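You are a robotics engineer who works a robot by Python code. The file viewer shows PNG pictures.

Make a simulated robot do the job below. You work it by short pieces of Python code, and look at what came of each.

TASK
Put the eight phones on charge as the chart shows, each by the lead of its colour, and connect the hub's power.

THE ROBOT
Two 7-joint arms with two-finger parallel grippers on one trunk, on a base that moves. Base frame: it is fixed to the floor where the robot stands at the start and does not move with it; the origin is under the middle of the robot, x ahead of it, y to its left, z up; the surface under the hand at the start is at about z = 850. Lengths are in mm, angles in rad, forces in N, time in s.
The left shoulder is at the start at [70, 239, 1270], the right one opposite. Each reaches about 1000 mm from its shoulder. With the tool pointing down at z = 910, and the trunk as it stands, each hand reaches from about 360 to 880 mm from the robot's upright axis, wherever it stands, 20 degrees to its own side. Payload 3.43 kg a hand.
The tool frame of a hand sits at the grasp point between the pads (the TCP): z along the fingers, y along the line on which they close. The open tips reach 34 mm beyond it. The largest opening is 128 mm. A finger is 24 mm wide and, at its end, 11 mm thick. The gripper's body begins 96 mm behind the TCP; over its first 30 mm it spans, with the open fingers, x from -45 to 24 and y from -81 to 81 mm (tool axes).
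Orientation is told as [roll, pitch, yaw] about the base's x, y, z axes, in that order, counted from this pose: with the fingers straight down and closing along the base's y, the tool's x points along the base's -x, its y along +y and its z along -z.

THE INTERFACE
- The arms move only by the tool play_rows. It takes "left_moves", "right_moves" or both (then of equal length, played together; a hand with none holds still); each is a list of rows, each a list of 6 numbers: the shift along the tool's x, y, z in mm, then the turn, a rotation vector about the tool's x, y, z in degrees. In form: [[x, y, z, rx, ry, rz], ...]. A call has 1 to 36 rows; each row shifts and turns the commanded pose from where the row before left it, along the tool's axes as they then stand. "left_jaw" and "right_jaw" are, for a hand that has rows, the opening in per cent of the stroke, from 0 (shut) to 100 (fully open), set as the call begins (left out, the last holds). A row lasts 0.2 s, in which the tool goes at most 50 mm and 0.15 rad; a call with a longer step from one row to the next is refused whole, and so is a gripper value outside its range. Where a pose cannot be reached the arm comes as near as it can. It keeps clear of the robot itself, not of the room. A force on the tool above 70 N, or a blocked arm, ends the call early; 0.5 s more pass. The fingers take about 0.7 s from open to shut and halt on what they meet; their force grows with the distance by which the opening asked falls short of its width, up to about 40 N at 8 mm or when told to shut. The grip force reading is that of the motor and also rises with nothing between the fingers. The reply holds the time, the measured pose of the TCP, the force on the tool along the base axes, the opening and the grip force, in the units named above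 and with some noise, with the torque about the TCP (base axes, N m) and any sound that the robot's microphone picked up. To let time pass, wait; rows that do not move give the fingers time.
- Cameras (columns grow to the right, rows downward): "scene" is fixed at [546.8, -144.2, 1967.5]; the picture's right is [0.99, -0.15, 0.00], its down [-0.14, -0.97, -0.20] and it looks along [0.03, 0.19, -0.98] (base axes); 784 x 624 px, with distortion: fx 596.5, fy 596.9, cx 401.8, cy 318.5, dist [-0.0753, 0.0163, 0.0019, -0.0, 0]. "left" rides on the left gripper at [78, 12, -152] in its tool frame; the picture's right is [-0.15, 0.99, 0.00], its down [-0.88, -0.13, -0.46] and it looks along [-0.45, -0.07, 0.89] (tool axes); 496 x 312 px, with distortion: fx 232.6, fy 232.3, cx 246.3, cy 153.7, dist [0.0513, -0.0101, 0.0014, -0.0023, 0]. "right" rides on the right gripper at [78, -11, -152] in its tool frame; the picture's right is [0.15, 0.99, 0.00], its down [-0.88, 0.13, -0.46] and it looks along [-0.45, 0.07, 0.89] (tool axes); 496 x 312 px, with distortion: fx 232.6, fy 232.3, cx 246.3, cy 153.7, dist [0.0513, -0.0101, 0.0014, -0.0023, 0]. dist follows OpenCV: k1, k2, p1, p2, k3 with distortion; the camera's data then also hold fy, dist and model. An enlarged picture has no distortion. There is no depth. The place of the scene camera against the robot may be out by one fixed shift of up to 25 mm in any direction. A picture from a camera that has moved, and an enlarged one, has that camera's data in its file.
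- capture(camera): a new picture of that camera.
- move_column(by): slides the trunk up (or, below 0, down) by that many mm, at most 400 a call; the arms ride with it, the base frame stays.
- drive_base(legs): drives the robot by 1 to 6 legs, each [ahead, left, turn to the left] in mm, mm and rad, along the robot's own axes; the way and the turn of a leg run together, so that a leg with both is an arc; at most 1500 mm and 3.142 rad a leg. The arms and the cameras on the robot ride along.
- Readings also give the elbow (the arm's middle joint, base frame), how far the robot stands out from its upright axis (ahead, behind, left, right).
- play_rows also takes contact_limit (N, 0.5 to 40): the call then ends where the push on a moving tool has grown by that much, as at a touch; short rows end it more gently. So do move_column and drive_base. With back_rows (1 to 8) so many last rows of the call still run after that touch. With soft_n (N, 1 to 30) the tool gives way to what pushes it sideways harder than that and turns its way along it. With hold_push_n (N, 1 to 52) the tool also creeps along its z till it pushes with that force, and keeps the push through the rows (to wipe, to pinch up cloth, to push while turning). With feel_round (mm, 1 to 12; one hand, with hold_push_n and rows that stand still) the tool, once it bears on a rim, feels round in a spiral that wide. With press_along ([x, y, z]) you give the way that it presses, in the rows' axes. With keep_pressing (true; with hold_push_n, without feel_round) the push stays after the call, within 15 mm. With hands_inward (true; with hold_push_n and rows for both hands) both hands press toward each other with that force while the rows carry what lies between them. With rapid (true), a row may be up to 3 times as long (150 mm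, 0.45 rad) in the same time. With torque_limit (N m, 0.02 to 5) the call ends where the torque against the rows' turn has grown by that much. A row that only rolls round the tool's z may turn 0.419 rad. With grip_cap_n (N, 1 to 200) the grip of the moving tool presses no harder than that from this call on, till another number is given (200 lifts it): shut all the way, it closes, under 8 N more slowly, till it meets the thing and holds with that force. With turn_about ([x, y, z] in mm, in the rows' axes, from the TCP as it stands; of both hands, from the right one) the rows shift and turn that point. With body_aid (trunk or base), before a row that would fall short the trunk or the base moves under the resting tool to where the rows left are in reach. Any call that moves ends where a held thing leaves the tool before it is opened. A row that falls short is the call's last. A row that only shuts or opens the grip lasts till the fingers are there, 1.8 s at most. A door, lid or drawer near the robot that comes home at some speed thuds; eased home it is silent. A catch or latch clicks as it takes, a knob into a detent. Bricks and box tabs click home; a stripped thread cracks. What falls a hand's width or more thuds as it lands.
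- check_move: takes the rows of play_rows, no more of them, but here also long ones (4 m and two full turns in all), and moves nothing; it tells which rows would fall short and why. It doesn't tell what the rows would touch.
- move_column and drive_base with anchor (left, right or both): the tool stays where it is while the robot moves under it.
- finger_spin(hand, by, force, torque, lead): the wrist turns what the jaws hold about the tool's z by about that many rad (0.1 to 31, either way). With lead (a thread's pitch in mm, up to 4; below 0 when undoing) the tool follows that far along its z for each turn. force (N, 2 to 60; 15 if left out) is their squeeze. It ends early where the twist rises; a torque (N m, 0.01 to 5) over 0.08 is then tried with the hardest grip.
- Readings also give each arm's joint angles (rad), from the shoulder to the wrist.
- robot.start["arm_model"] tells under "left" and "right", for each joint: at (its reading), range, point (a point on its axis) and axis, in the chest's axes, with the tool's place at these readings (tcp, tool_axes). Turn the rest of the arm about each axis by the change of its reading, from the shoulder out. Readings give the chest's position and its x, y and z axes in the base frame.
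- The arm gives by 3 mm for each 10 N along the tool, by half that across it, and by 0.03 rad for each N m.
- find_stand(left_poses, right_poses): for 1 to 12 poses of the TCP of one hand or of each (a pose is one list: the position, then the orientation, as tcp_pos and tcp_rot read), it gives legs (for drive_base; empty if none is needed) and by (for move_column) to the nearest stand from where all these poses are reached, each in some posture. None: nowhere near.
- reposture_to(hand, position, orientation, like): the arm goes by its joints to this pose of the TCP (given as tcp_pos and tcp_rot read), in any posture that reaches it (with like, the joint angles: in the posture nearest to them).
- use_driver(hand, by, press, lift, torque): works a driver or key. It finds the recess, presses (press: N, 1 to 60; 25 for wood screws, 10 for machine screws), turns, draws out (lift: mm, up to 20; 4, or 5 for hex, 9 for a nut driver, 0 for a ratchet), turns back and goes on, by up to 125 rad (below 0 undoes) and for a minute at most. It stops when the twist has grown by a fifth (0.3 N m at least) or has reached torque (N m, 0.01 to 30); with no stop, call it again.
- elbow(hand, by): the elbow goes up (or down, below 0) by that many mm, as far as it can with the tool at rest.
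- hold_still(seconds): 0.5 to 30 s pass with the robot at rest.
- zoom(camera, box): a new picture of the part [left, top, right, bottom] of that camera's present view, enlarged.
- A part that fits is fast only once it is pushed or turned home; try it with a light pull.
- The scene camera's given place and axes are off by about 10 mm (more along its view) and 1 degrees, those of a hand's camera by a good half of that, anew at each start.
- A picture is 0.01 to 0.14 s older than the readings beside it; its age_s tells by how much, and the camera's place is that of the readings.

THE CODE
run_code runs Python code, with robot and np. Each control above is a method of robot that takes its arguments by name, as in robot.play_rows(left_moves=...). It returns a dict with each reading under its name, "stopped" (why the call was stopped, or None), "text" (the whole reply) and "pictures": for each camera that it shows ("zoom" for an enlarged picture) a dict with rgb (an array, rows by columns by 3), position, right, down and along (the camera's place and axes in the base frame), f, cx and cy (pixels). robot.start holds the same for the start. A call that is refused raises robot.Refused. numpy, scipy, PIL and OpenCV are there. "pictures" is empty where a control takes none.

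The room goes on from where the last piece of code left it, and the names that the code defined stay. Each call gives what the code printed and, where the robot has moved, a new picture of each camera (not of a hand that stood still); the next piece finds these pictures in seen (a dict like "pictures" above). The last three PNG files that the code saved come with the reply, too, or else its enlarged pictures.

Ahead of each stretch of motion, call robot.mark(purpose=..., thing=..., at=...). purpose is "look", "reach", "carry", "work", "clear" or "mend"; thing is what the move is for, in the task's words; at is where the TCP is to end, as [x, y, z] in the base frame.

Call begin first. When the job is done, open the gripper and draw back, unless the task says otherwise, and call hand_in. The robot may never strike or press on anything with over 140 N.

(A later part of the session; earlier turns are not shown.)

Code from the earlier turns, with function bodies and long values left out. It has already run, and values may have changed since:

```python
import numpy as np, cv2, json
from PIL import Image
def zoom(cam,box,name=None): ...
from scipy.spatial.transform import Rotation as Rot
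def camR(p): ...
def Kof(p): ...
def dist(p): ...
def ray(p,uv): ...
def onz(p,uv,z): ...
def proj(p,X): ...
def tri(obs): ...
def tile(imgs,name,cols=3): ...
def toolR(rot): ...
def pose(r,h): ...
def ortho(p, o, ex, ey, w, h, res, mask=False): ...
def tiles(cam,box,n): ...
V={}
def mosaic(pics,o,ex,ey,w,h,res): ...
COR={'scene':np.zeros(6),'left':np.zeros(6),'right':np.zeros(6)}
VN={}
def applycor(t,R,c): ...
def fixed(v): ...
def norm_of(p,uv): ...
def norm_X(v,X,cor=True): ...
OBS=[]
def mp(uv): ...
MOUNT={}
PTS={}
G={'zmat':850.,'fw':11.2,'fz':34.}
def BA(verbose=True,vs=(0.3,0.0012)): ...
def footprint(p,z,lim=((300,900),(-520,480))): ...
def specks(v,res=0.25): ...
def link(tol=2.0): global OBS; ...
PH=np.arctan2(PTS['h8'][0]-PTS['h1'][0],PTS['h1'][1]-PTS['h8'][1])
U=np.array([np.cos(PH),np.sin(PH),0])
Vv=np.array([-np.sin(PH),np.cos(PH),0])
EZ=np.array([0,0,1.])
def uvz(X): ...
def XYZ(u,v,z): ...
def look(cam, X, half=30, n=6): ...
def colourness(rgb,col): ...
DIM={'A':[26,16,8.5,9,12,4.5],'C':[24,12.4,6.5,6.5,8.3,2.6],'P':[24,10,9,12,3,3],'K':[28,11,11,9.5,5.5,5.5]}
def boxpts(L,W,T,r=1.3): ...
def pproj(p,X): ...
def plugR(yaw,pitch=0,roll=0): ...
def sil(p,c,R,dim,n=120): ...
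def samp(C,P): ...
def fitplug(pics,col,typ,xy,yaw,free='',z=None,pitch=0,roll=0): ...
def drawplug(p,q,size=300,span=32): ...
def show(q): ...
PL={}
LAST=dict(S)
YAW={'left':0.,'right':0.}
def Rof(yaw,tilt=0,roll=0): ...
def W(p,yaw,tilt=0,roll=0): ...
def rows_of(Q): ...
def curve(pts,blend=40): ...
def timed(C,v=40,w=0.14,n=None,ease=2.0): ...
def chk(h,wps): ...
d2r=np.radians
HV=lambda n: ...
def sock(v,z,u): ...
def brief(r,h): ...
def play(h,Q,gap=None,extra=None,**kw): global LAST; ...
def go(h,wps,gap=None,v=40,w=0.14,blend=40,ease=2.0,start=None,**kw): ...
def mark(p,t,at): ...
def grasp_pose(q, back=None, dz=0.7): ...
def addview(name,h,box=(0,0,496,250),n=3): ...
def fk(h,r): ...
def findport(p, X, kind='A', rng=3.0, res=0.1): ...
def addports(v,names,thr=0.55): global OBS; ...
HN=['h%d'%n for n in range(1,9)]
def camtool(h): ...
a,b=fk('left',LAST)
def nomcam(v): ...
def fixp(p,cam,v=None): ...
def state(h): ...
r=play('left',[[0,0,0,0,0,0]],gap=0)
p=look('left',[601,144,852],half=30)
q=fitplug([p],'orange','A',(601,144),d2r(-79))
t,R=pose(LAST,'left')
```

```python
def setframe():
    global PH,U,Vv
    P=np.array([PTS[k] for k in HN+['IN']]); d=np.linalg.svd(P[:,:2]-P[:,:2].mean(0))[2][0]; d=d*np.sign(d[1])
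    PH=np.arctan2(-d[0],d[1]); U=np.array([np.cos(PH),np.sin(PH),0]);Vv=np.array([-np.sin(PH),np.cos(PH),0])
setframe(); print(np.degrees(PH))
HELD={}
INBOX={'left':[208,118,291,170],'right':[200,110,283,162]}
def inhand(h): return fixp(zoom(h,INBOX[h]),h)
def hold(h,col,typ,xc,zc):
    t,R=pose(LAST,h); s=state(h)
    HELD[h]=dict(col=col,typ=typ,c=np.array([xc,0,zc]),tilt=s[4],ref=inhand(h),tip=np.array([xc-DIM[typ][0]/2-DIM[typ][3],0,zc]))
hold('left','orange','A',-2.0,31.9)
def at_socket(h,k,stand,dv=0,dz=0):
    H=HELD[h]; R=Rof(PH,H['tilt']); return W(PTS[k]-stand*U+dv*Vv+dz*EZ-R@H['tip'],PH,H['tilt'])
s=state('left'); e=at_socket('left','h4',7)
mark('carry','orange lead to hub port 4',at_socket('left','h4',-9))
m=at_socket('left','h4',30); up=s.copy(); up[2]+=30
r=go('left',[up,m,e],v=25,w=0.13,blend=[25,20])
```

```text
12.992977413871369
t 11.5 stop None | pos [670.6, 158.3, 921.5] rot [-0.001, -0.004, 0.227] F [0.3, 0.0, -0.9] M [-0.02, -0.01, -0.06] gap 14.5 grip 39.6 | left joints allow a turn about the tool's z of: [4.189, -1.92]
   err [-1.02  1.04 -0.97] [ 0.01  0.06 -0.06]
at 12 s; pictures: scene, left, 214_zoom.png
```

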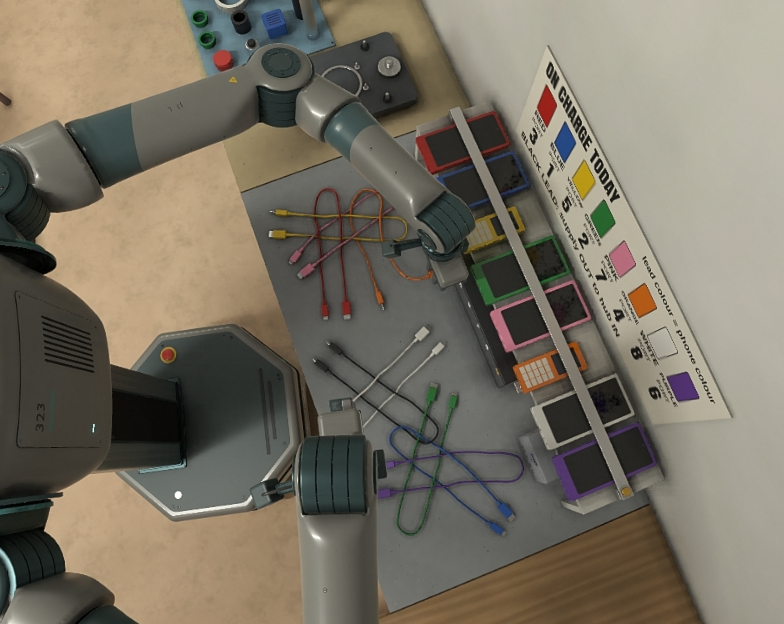

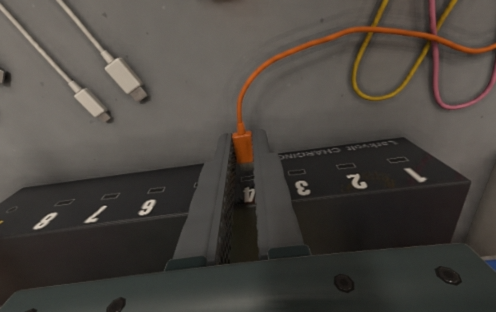

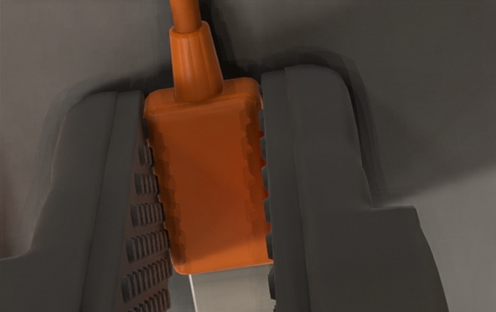

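```python
addview('L3','left',box=(0,0,496,240))
link(2.0); addports('L3',HN); r1=BA(vs=(0.5,0.002)); setframe()
for k in HN+['IN','OUT']: print(k,uvz(PTS[k]))
INBOX['left']=[203,128,286,180]
def mark_pts(p,pts,col,im=None,s=1):
    im=p['rgb'].copy() if im is None else im
    for u in pproj(p,np.array(pts)): u=(u+0.5)*s-0.5; cv2.circle(im,(int(u[0]*16),int(u[1]*16)),14,col,-1,cv2.LINE_AA,4)
    return im
def rect(c,a,b,n=8):
    cs=[c+a+b,c+a-b,c-a-b,c-a+b,c+a+b]; return np.vstack([np.linspace(x,y,n) for x,y in zip(cs[:-1],cs[1:])])
def tipmodel(h):
    H=HELD[h]; t,R=pose(LAST,h); d=DIM[H['typ']]; c=t+R@H['tip']; ax=-R[:,0]
    top=rect(c-ax*d[3]/2-R[:,2]*d[5]/2,ax*d[3]/2,R[:,1]*d[4]/2,5) if H['typ'] in'AC' else rect(c-ax*d[3]/2,ax*d[3]/2,R[:,1]*d[4]/2,5)
    return c,top
def overlay(p,h,k,s=2):
    im=cv2.resize(p['rgb'],None,fx=s,fy=s,interpolation=cv2.INTER_CUBIC); im=np.clip(255*(im/255.)**0.7,0,255).astype(np.uint8)
    w,hh={'A':(14,6.5),'C':(10.3,4.7),'K':(7.5,7.5),'P':(5.2,5.2)}[HELD[h]['typ']]
    mark_pts(p,rect(PTS[k],Vv*w/2,EZ*hh/2,4),(0,255,0),im,s); mark_pts(p,tipmodel(h)[1],(0,255,255),im,s); return im
p=fixp(zoom('left',[203,140,286,192]),'left','L3')
a=overlay(p,'left','h4')
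p2=look('right',PTS['h4'],half=15); p3=look('scene',PTS['h4'],half=15)
tile([a,overlay(p2,'left','h4')],'t.png',1)
Image.fromarray(overlay(p3,'left','h4',1)).save('t2.png')
c,_=tipmodel('left'); print('tip-port',uvz(c-PTS['h4']))
```

```text
mount diff [0. 0. 0.] [0. 0. 0.]
13 specks
linked 79
L3 h1 [720.94 128.22 890.4 ] 0.96
L3 h2 [720.98  86.49 890.37] 0.95
L3 h3 [720.96  44.62 890.41] 0.95
L3 h4 [720.88   2.78 890.44] 0.56
L3 h6 [720.93 -80.93 890.39] 0.96
L3 h7 [ 720.94 -122.77  890.4 ] 0.96
L3 h8 [ 720.99 -164.74  890.44] 0.95
scene [ 14.36  -2.02 -16.61] [ 0.54  0.05 -0.19] sd [1.23 0.89 1.19] [0.04 0.06 0.08]
left [ 1.53 -9.14  6.58] [-0.29  0.38  0.07] sd [0.23 0.33 0.59] [0.06 0.07 0.08]
right [-2.53 -1.27 -6.96] [-0.39  0.11 -0.12] sd [0.47 0.48 0.66] [0.11 0.11 0.11]
{'zmat': 848.48, 'fw': 11.5, 'fz': 33.99} [0.75 0.12 0.5 ]
n 323 median 0.2581148025346445 >3: 0 finger [ 0.17 -0.47  0.29  0.01  0.47  0.37  0.33 -0.98  0.26 -0.64 -0.32  0.81  0.2  -0.94 -0.81  0.73  1.1   0.13 -0.99  0.78]
L0 [-0.75  0.27 -0.2 ] [-0.03 -0.09  0.02]
L1 [ 0.39 -0.46  0.42] [ 0.03 -0.14  0.05]
L2 [-0.24 -0.61 -0.1 ] [ 0.12  0.   -0.06]
L3 [-0.43  0.03 -0.44] [-0.    0.04 -0.02]
R0 [ 0.39  0.06 -0.03] [-0.02  0.09  0.01]
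h1 [721.01 128.09 890.34]
h2 [721.04  86.14 890.35]
h3 [721.02  44.08 890.44]
h4 [720.94   2.12 890.5 ]
h5 [721.02 -39.85 890.42]
h6 [720.99 -81.81 890.47]
h7 [ 721.02 -123.76  890.4 ]
h8 [ 721.04 -165.75  890.49]
IN [ 720.99 -213.67  890.53]
OUT [ 721.02 -381.44  890.76]
tip-port [-7.78  0.95 -0.8 ]
at 12 s; pictures: t.png, t2.png
```

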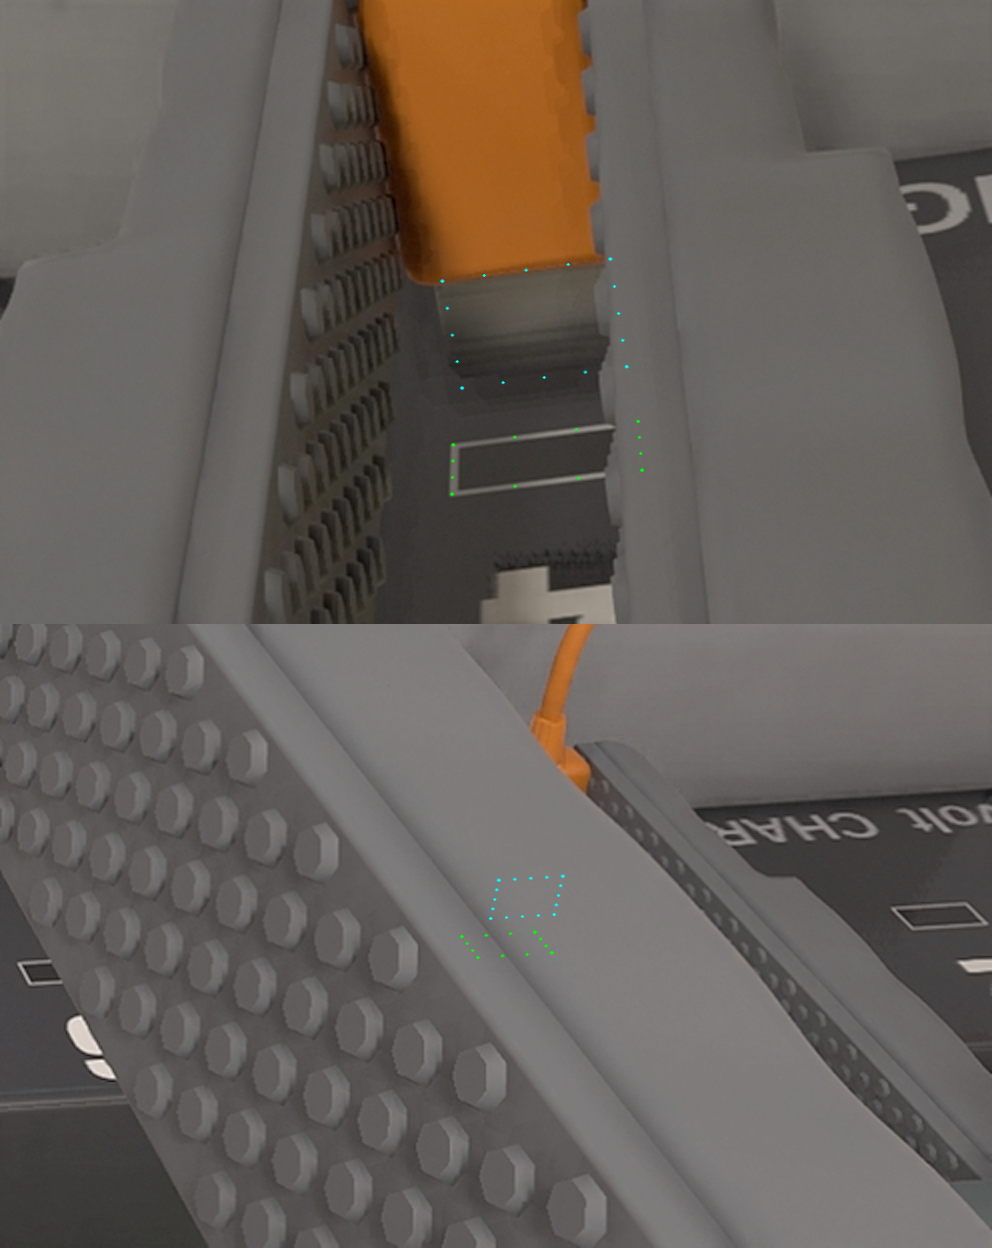

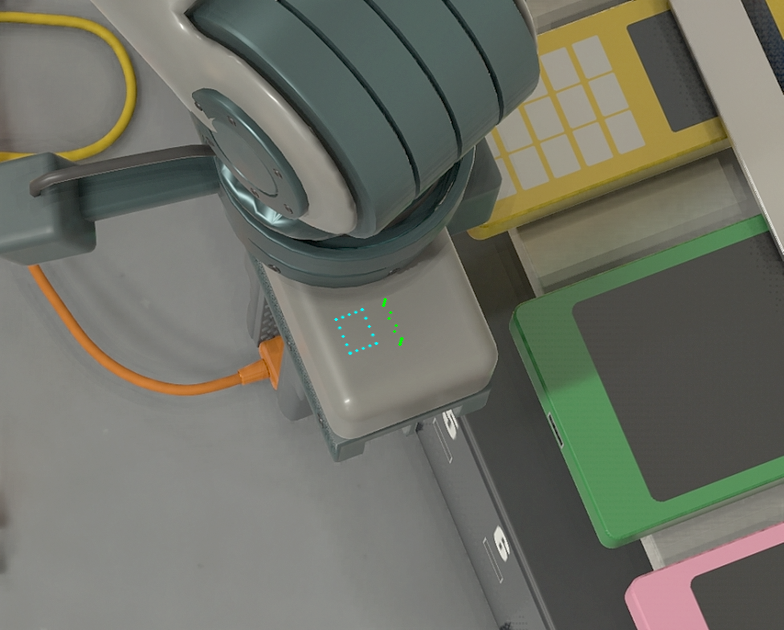

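```python
def push(h,dv,dz,stand,depth,limit=12,step=1.5,dyaw=0,dtilt=0,droll=0,**kw):
    s=state(h); a=min(stand*0.6,max(stand-2,0.1)); n=int(np.ceil((stand-a+depth)/step))
    c=W(dv*Vv+dz*EZ,dyaw,dtilt,droll)
    Q=[s,s+c*0.6+W(U*a*0.45,0),s+c+W(U*a,0)]+[s+c+W(U*x,0) for x in np.linspace(a,stand+depth,n+1)[1:]]
    r=play(h,np.array(Q),contact_limit=limit,**kw); print('   moved',uvz(state(h)[:3]-s[:3]),'F',uvz(np.array(r[h+'_force']))); return r
mark('work','orange lead into hub port 4',at_socket('left','h4',-9))
r=push('left',-0.6,0.9,8,10,limit=12)
c,_=tipmodel('left'); print('tip-port',uvz(c-PTS['h4']))
p=inhand('left'); Image.fromarray(overlay(p,'left','h4')).save('t.png')
```

```text
t 13.4 stop stopped in row 7 (left hand): the force on the tool changed by as much as was asked; the commanded pose now lies on the row's line, as far along as the tool got | pos [679.1, 159.9, 922.0] rot [0.001, -0.002, 0.227] F [-0.1, 0.2, -2.8] M [-0.01, 0.06, -0.02] gap 14.5 grip 39.8 | left joints allow a turn about the tool's z of: [4.189, -1.92] / stopped in row 7 (left hand): the force on the tool changed by as much as was asked; the commanded pose now lies on the row's line, as far along as the tool got
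   err [-9.17 -1.87 -0.4 ] [ 0.   -0.11  0.11]
   moved [ 8.64 -0.36  0.5 ] F [-0.05  0.22 -2.8 ]
tip-port [ 0.79  0.66 -0.35]
at 13 s; pictures: scene, left, t.png
```

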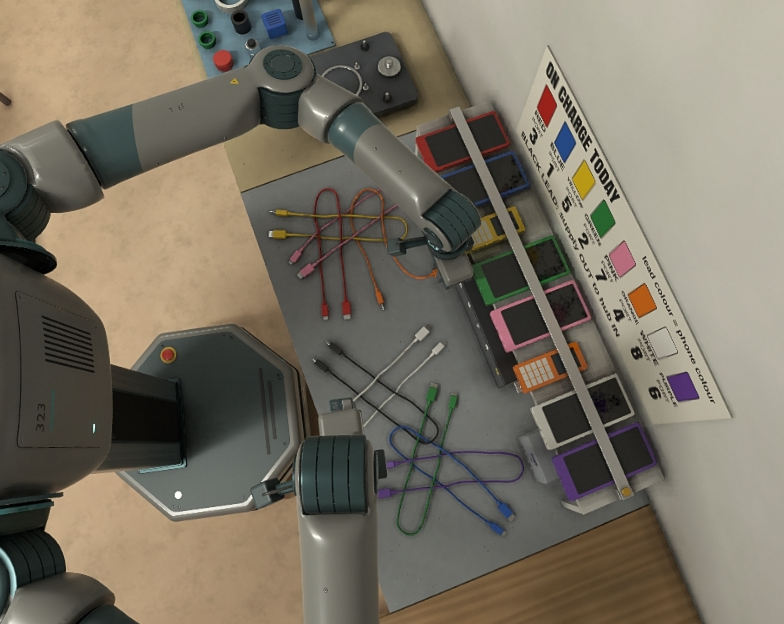

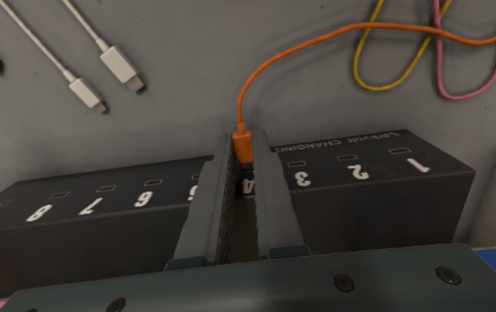

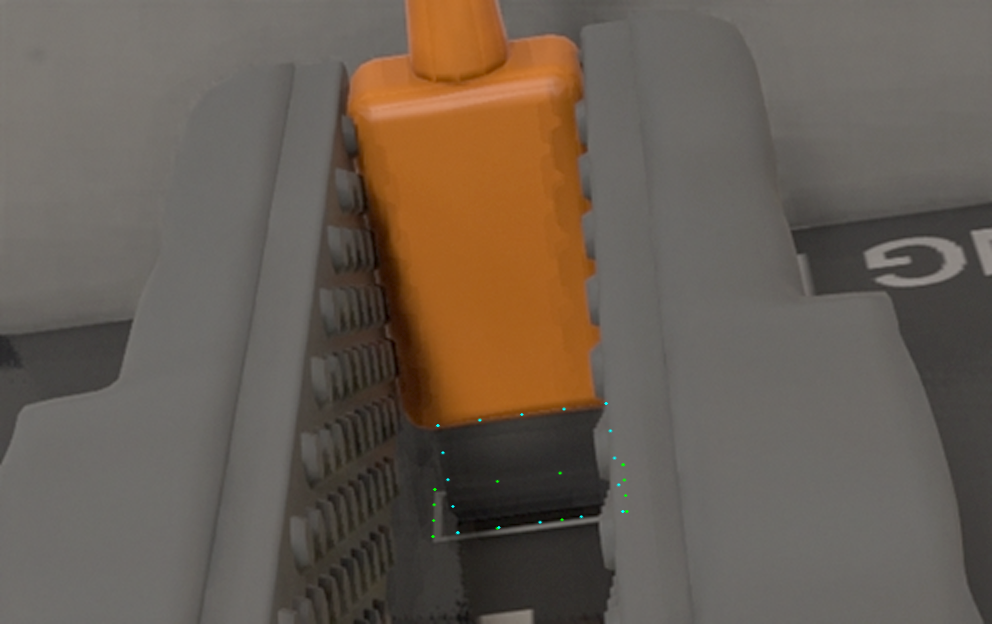

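```python
s=state('left'); c=W(-0.2*Vv-0.7*EZ,0)
Q=np.array([s,s+c]+[s+c+W(U*x,0) for x in np.arange(1,11.1,1)])
r=play('left',Q,contact_limit=18); print('moved',uvz(state('left')[:3]-s[:3]),'F',uvz(np.array(r['left_force'])))
c,_=tipmodel('left'); print('tip-port',uvz(c-PTS['h4']))
p=inhand('left'); Image.fromarray(overlay(p,'left','h4')).save('t.png')
```

```text
t 16.1 stop None | pos [688.4, 161.6, 921.8] rot [0.002, 0.007, 0.225] F [-7.9, -1.6, -2.6] M [-0.06, 0.26, 0.02] gap 14.5 grip 40.0 | left joints allow a turn about the tool's z of: [4.014, -1.92] / heard: snap
   err [-1.46 -0.58  0.5 ] [-0.11 -0.52  0.06]
moved [ 9.44 -0.44 -0.2 ] F [-8.06  0.22 -2.6 ]
tip-port [ 9.95  0.2  -0.77]
at 16 s; pictures: scene, left, t.png
```

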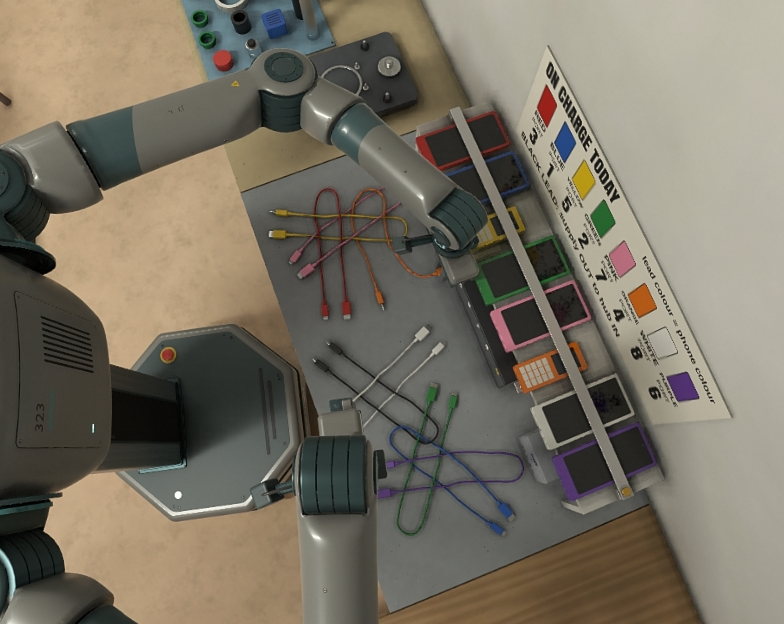

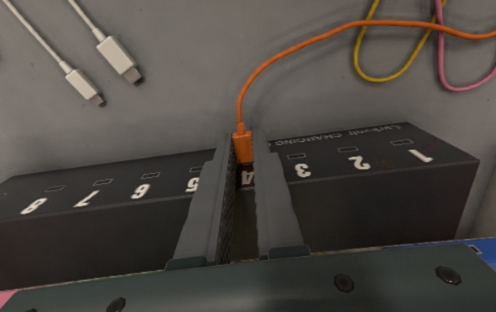

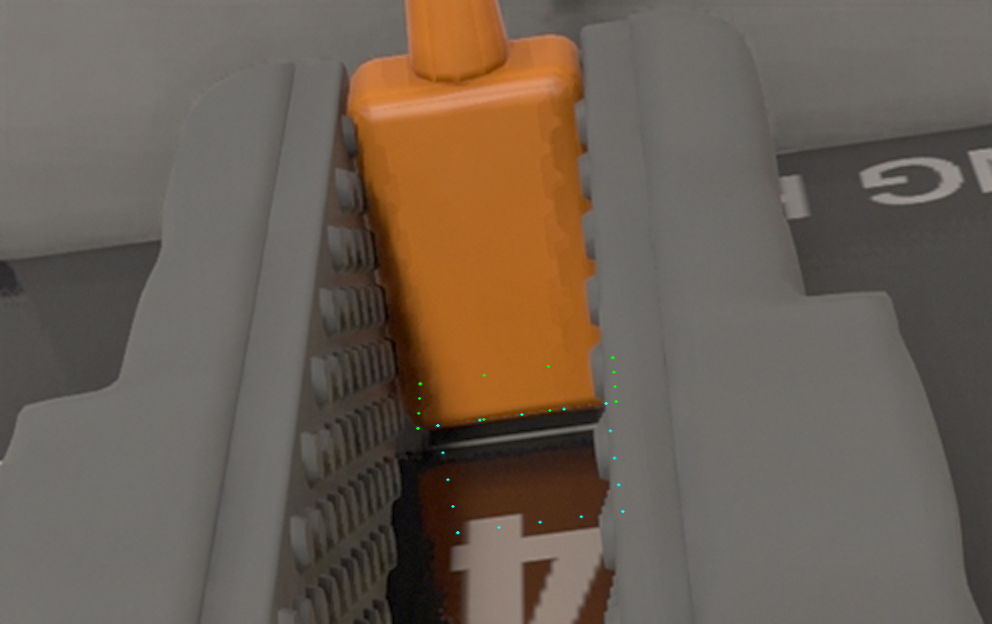

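```python
def portcheck(h,ks):
    out=[]
    for k in ks:
        p=look(h,PTS[k],half=10); kind='K' if k in('IN','OUT') else 'A' if k[0]=='h' else 'P' if k in('yellow','orange') else 'C'
        r=findport(p,PTS[k],kind,rng=4)
        if r: print(k,uvz(r[0]-PTS[k]),round(r[1],2)); out.append((k,p,r))
    return out
o=portcheck('left',['h1','h2','h3','h6','h7','h8'])
p=robot.capture(camera='left')['pictures']['left']; t,R=pose(LAST,'left'); print(R.T@(p['position']-t))
p2=look('right',PTS['h4']-20*U,half=25); p3=look('scene',PTS['h4']-20*U,half=15)
tile([p2['rgb'],p3['rgb']],'t.png',2)
```

```text
h1 [ 0.   -2.05  3.7 ] 0.86
h2 [-0.   -1.25  3.6 ] 0.87
h3 [ 0.   -0.35  3.4 ] 0.86
h6 [0.   1.75 2.9 ] 0.9
h7 [-0.    2.35  2.8 ] 0.91
h8 [0.   2.95 2.6 ] 0.91
[  77.62   12.29 -151.54]
at 16 s; pictures: t.png
```

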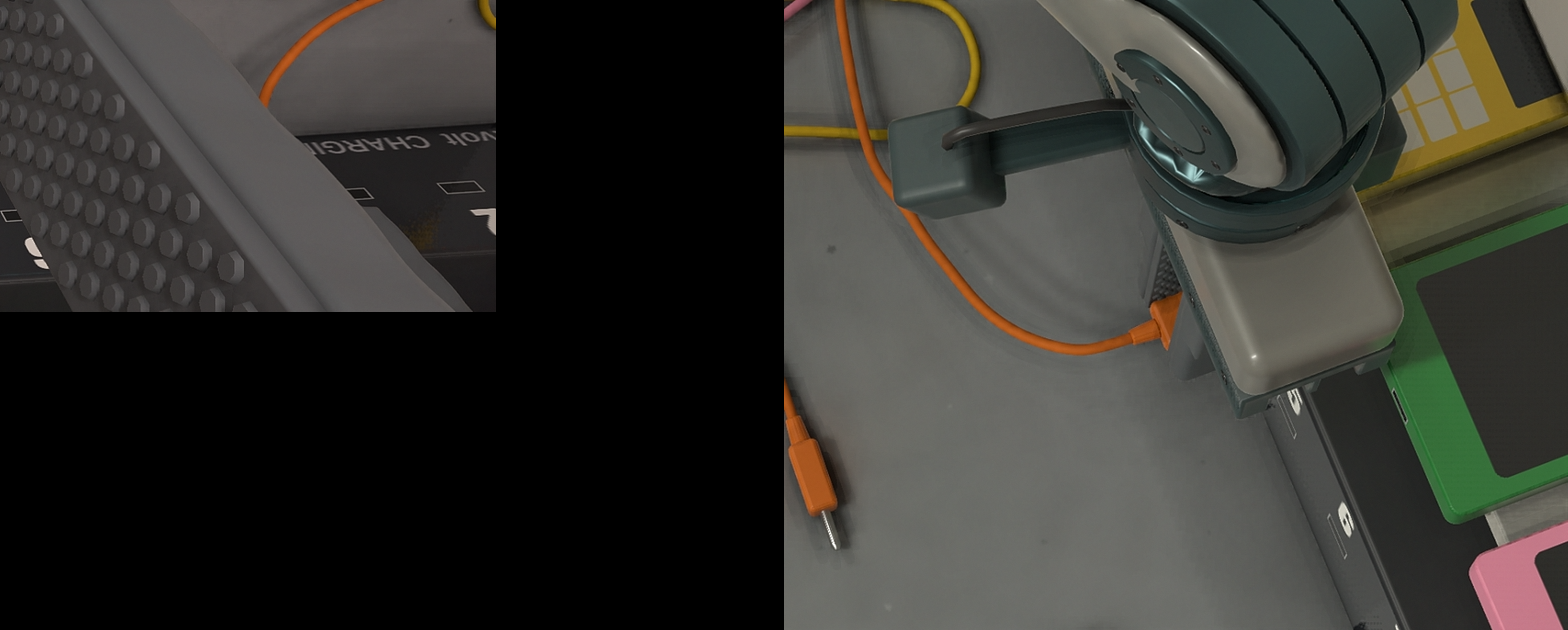

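```python
s=state('left'); ref=inhand('left')
r=play('left',[[-0.7,0,0,0,0,0]]*3+[[0]*6]*2); print('moved',uvz(state('left')[:3]-s[:3]),'F',uvz(np.array(r['left_force'])))
o=portcheck('left',['h2','h3','h6'])
p=inhand('left'); tile([overlay(ref,'left','h4'),overlay(p,'left','h4')],'t.png',1)
```

```text
t 17.2 stop None | pos [689.5, 161.3, 922.6] rot [-0.001, 0.011, 0.225] F [-11.7, -2.8, -2.5] M [-0.07, 0.36, 0.02] gap 14.5 grip 40.1 | left joints allow a turn about the tool's z of: [4.014, -1.92] / left_mean force: [-10.55, -2.41, -2.15]
moved [ 1.   -0.54  0.8 ] F [-12.03  -0.09  -2.5 ]
h2 [ 0.   -1.35  2.6 ] 0.91
h3 [ 0.   -0.85  2.5 ] 0.9
h6 [0.   0.25 2.4 ] 0.93
at 17 s; pictures: scene, t.png
```

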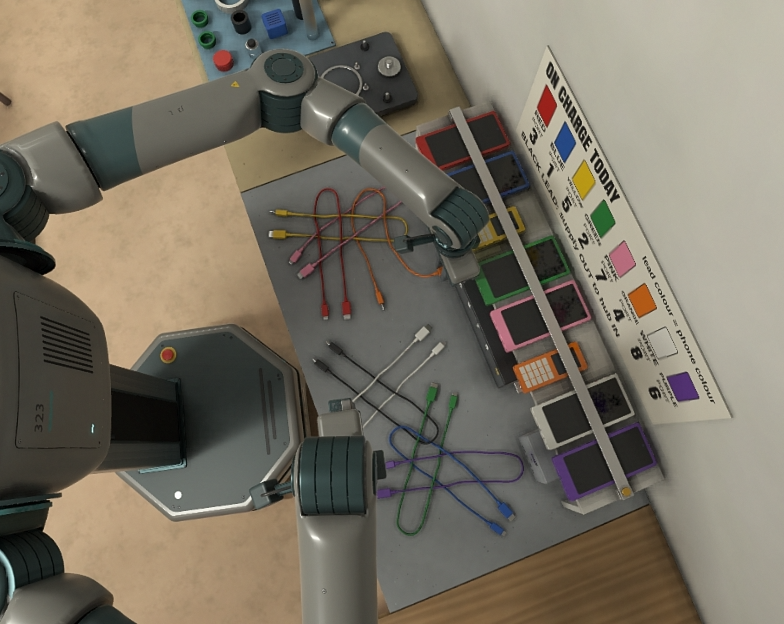

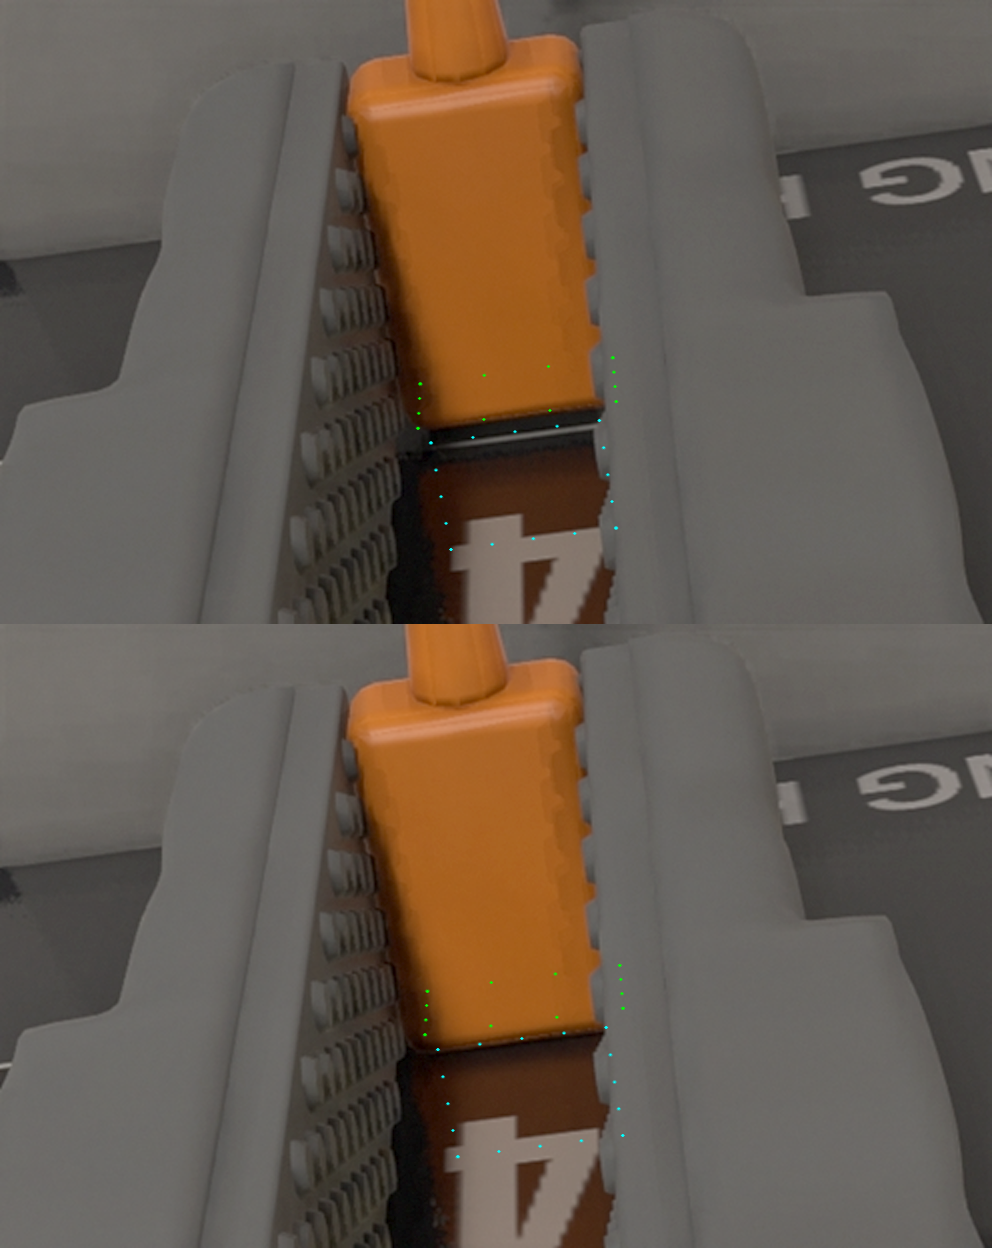

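```python
s=state('left'); a=inhand('left')
r=play('left',[[-0.6,0,0,0,0,0]]*2+[[0]*6]*2); print('moved',uvz(state('left')[:3]-s[:3]),'F',uvz(np.array(r['left_force'])))
b=inhand('left')
r=play('left',[[1.5,0,0,0,0,0],[1.5,0,0,0,0,0],[0.8,0,0,0,0,0],[0.5,0,0,0,0,0]]+[[0]*6]*2); print('moved',uvz(state('left')[:3]-s[:3]),'F',uvz(np.array(r['left_force'])))
c=inhand('left')
tile([cv2.resize(x['rgb'][120:,130:370],None,fx=2,fy=2,interpolation=cv2.INTER_CUBIC) for x in (a,b,c)],'t.png',3)
```

```text
t 18.1 stop None | pos [689.6, 161.3, 922.6] rot [0.001, 0.011, 0.225] F [-10.5, -1.8, -1.6] M [-0.09, 0.34, 0.01] gap 14.5 grip 40.4 | left joints allow a turn about the tool's z of: [4.014, -1.92] / left_mean force: [-11.42, -3.13, -1.37]
moved [ 0.1  -0.02  0.  ] F [-10.64   0.61  -1.6 ]
t 19.4 stop None | pos [689.2, 161.2, 922.4] rot [0.0, -0.001, 0.226] F [-0.9, -0.9, -3.2] M [-0.03, 0.08, 0.0] gap 14.5 grip 40.0 | left joints allow a turn about the tool's z of: [4.014, -1.92] / left_mean force: [-1.68, -0.62, -3.23]
moved [-0.31 -0.03 -0.2 ] F [-1.08 -0.67 -3.2 ]
at 19 s; pictures: scene, t.png
```

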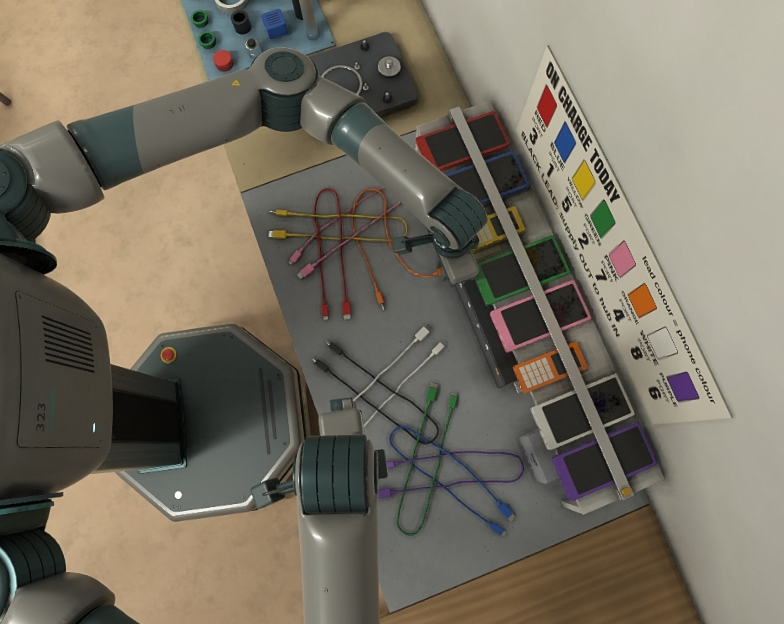

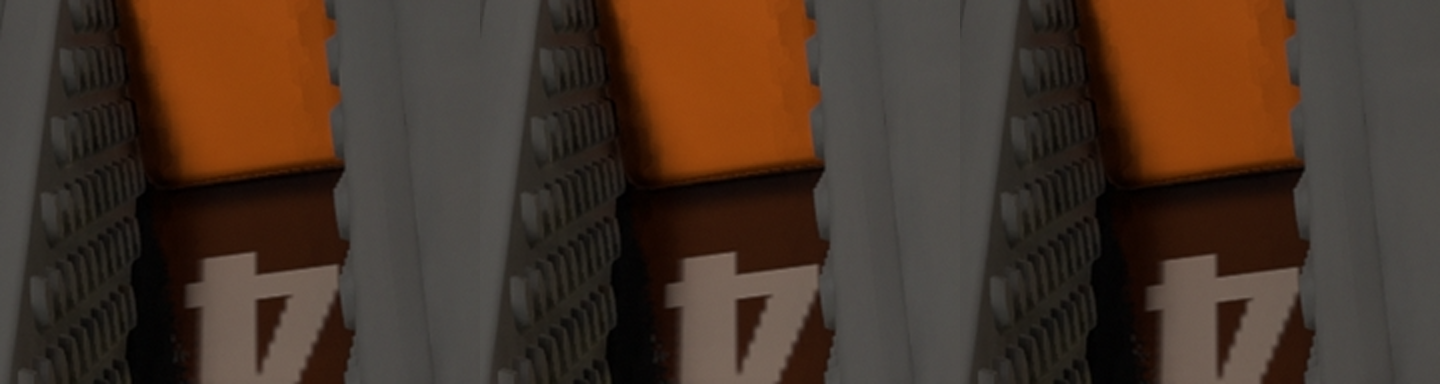

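```python
s=state('left')
r=play('left',[[0.8,0,0,0,0,0]]*3+[[0]*6]*2); print('moved',uvz(state('left')[:3]-s[:3]),'F',uvz(np.array(r['left_force'])))
d=inhand('left')
tile([cv2.resize(x['rgb'][120:,130:370],None,fx=2,fy=2,interpolation=cv2.INTER_CUBIC) for x in (b,c,d)],'t.png',3)
```

```text
t 20.5 stop None | pos [689.0, 161.2, 922.3] rot [-0.002, -0.009, 0.226] F [4.2, -1.1, -3.6] M [-0.05, -0.06, -0.05] gap 14.5 grip 39.9 | left joints allow a turn about the tool's z of: [4.189, -1.92] / left_mean force: [4.48, -0.46, -3.46]
moved [-0.19  0.05 -0.1 ] F [ 3.84 -2.02 -3.6 ]
at 21 s; pictures: scene, t.png
```

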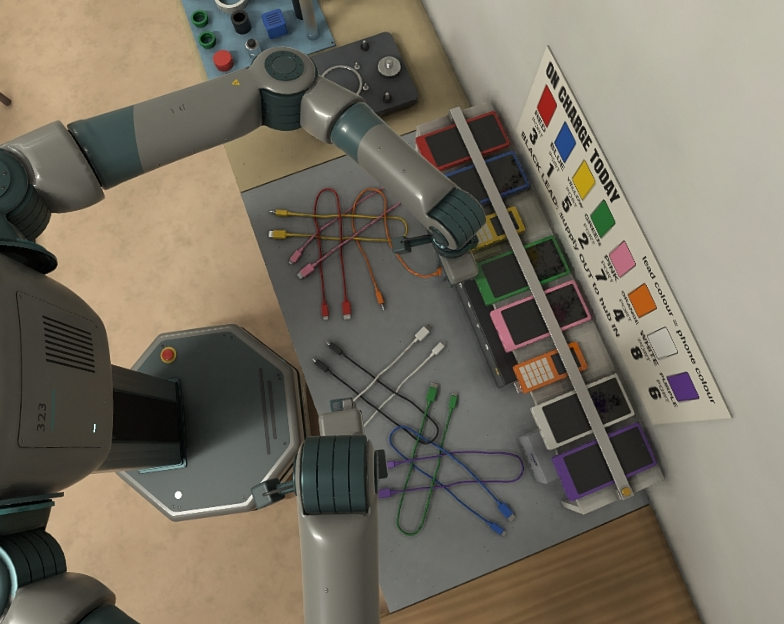

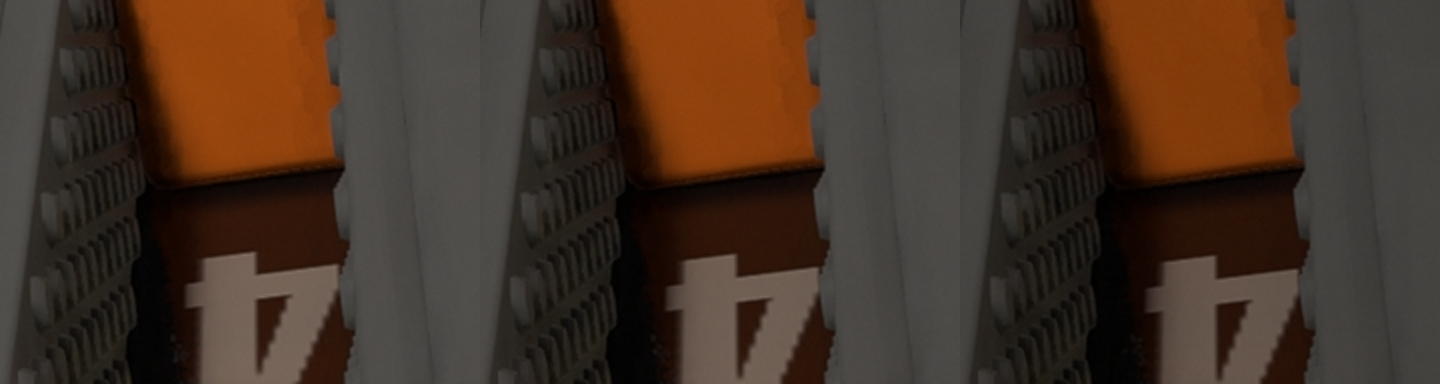

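```python
def topview(cams=('scene',),name='top.png',c=(590,0),w=900,h=520,res=0.6,box=(250,130,640,560),n=3.2):
    ims=[]
    for cam in cams:
        ps=[fixp(p,cam) for p in (tiles(cam,list(box),n) if cam=='scene' else tiles(cam,[0,0,496,250],2.5))]
        im=mosaic(ps,[c[0],c[1],G['zmat']+3],[0,-1,0],[-1,0,0],w,h,res)
        H,Wd=im.shape[:2]
        for x in range(300,900,50):
            r=int(round((c[0]-x)/res+(H-1)/2))
            if 0<=r<H: cv2.line(im,(0,r),(8,r),(0,255,255),1); cv2.putText(im,str(x),(10,r+4),0,0.4,(0,255,255),1)
        for y in range(-500,501,50):
            k=int(round((c[1]-y)/res+(Wd-1)/2))
            if 0<=k<Wd:
                cv2.line(im,(k,H-8),(k,H),(0,255,255),1); cv2.putText(im,str(y),(k-12,H-10),0,0.4,(0,255,255),1)
                for x in range(300,900,50):
                    r=int(round((c[0]-x)/res+(H-1)/2))
                    if 0<=r<H: cv2.circle(im,(k,r),1,(0,255,255),-1)
        ims.append(im)
    Image.fromarray(np.vstack(ims)).save(name)
topview()
```

```text
at 21 s; pictures: top.png
```

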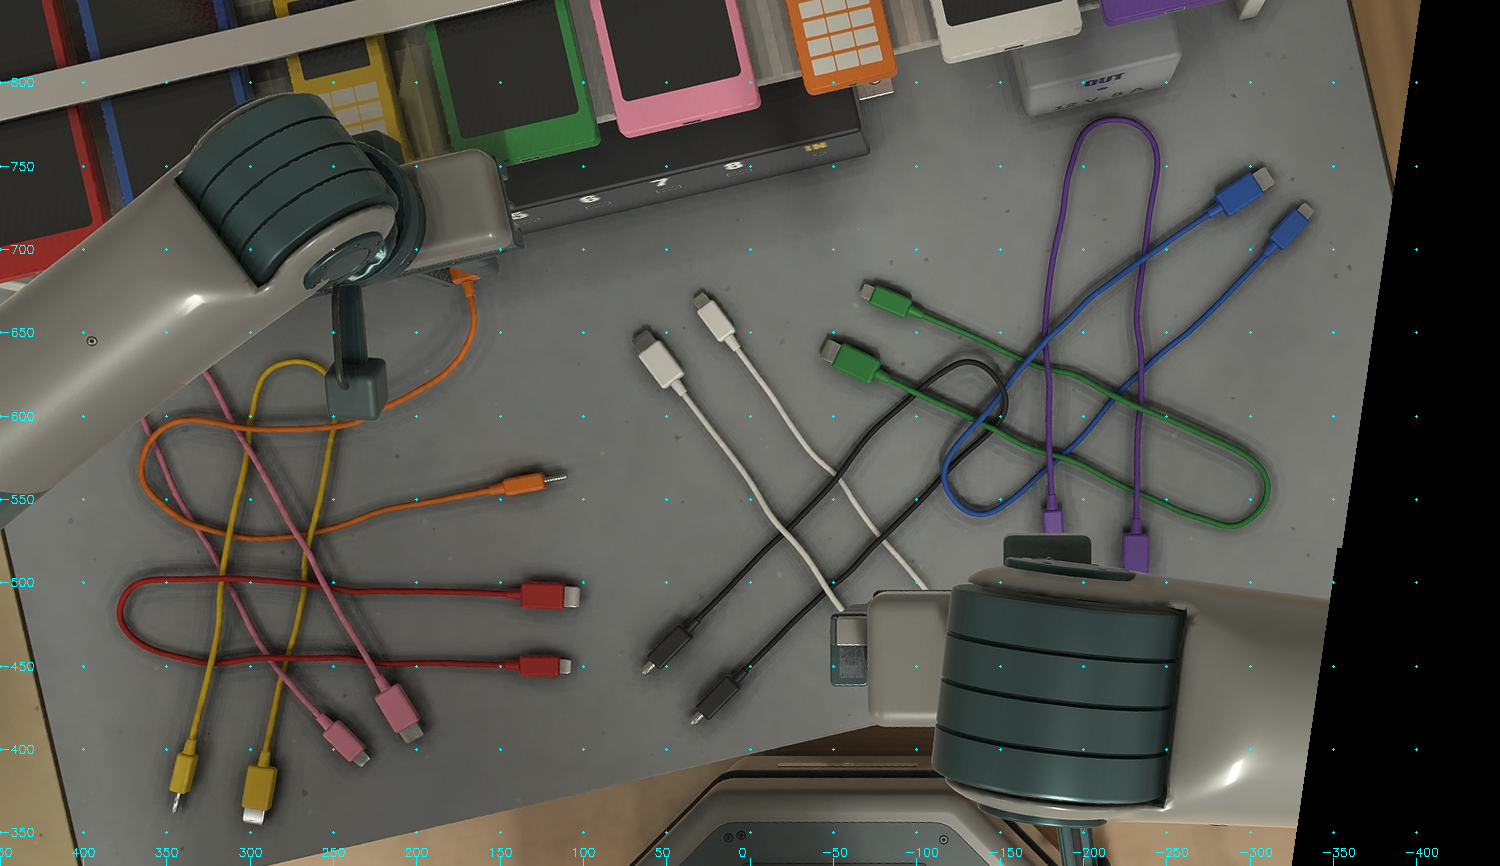

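```python
a=look('left',[593,285,851],half=35); b=look('scene',[540,300,851],half=50); c=look('right',[560,280,851],half=50)
tile([cv2.resize(a['rgb'],None,fx=1.55,fy=1.55),cv2.resize(c['rgb'],None,fx=1.55,fy=1.55)],'t.png',2)
old=mosaic(fixed('S0'),[520,280,851.5],[0,-1,0],[-1,0,0],260,260,0.35)
new=mosaic([fixp(p,'scene') for p in tiles('scene',[255,165,425,335],5)],[520,280,851.5],[0,-1,0],[-1,0,0],260,260,0.35)
tile([new,(old//2+new//2)],'t2.png',2)
```

```text
at 21 s; pictures: t.png, t2.png
```

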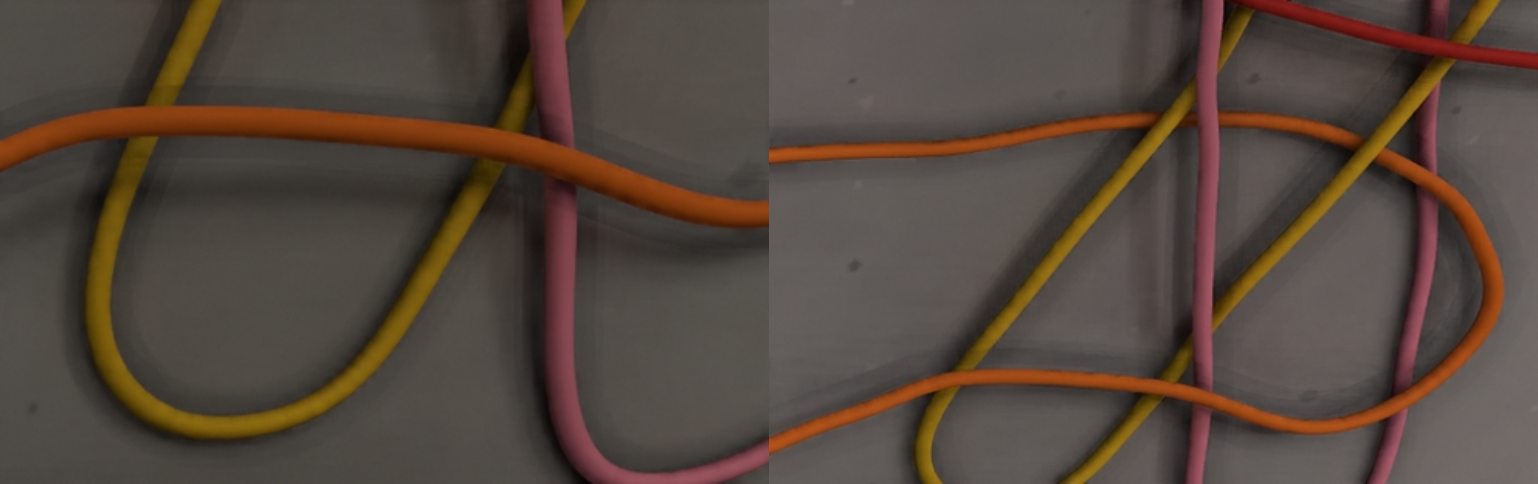

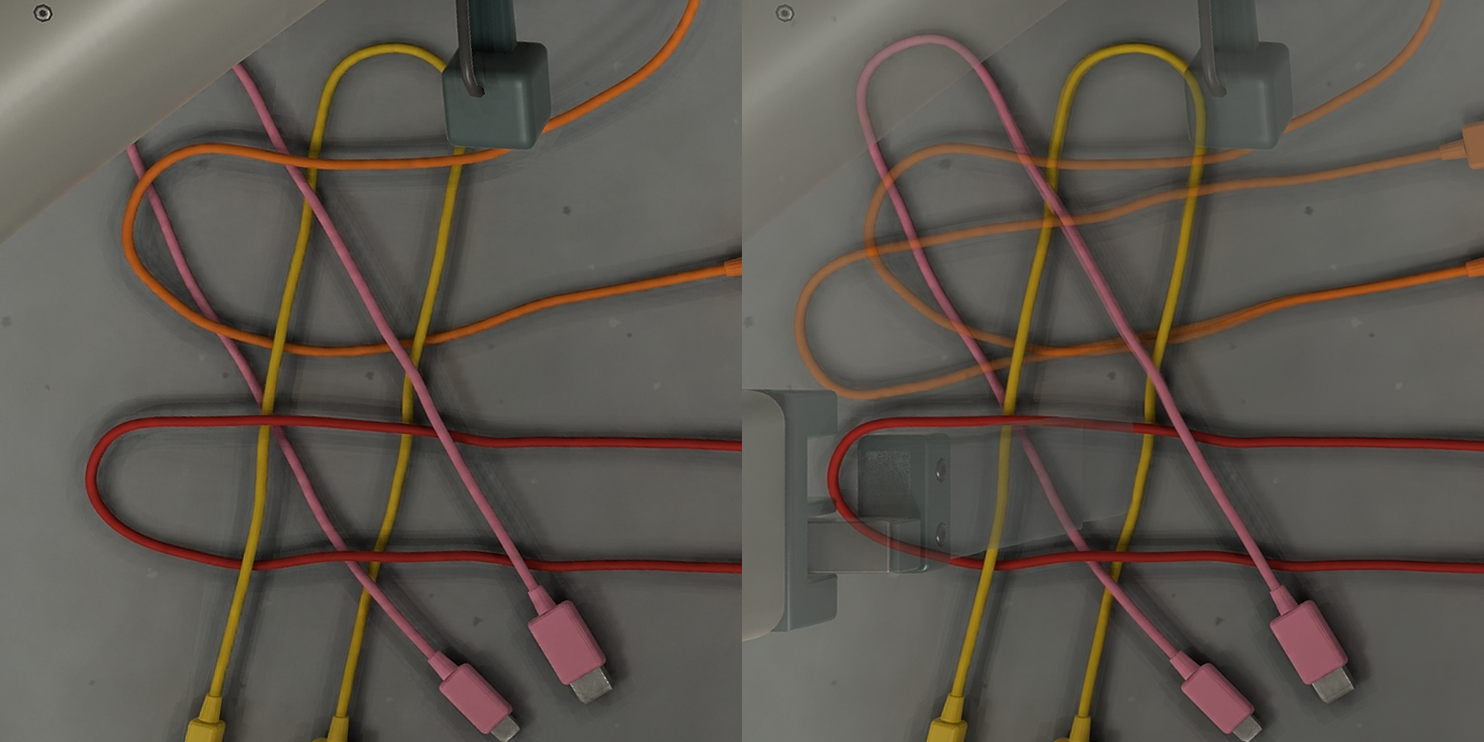

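```python
ZG=884.5   # TCP height with the tips on the mat
def grasp_pose(q,back=None,dz=0.):
    if back is None: back=11.5+3.5-DIM[q['typ']][0]/2
    d=np.array([np.cos(q['yaw']),np.sin(q['yaw']),0])
    return W(np.array([q['x'],q['y'],ZG+dz])-back*d,q['yaw'])
def find(name,col,typ,xy,yawdeg,cams,free='',size=300,**kw):
    pics=[look(c,[xy[0],xy[1],G['zmat']+4]) for c in cams]
    q=fitplug(pics,col,typ,xy,d2r(yawdeg),free,**kw); PL[name]=q; print(name,show(q))
    tile([drawplug(p,q,size) for p in pics],'fit.png',3); return q
UP=lambda z:np.array([0,0,z,0,0,0.])
q=find('wA','white','A',(632,55),33,['left','scene'])
g=grasp_pose(q); s=state('left')
mark('clear','orange lead, hub plug',s+UP(30))
play('left',[[-1.2,0,0.6,0,0,0],[0]*6],gap=28)
mark('reach','white lead, hub plug',g)
s=state('left')
r=go('left',[s+UP(32)-W(4*U,0),g+UP(70),g+UP(22)],v=30,blend=[18,30])
q=find('wA','white','A',(q['x'],q['y']),np.degrees(q['yaw']),['left'],size=450)
```

```text
wA x 630.33 y 52.23 z 852.48 yaw 37.41 pitch 0.00 roll 0.00 L 26.00 W 16.00 T 8.00 score 0.16
t 21.5 stop None | pos [687.2, 161.9, 921.6] rot [-0.002, -0.009, 0.226] F [-0.2, -0.5, -0.3] M [-0.03, 0.03, 0.01] gap 27.9 grip 0.0 | left joints allow a turn about the tool's z of: [4.014, -1.92]
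t 23.8 stop None | pos [630.0, 50.3, 907.2] rot [0.005, 0.002, 0.656] F [-0.3, -0.5, 0.6] M [-0.01, 0.0, -0.03] gap 27.9 grip 0.1 | left joints allow a turn about the tool's z of: [4.712, -1.222]
   err [ 1.26 -0.71  0.7 ] [ 0.17 -0.11  0.29]
wA x 631.20 y 53.03 z 852.48 yaw 36.81 pitch 0.00 roll 0.00 L 26.00 W 16.00 T 8.00 score 0.42
at 24 s; pictures: scene, left, fit.png
```

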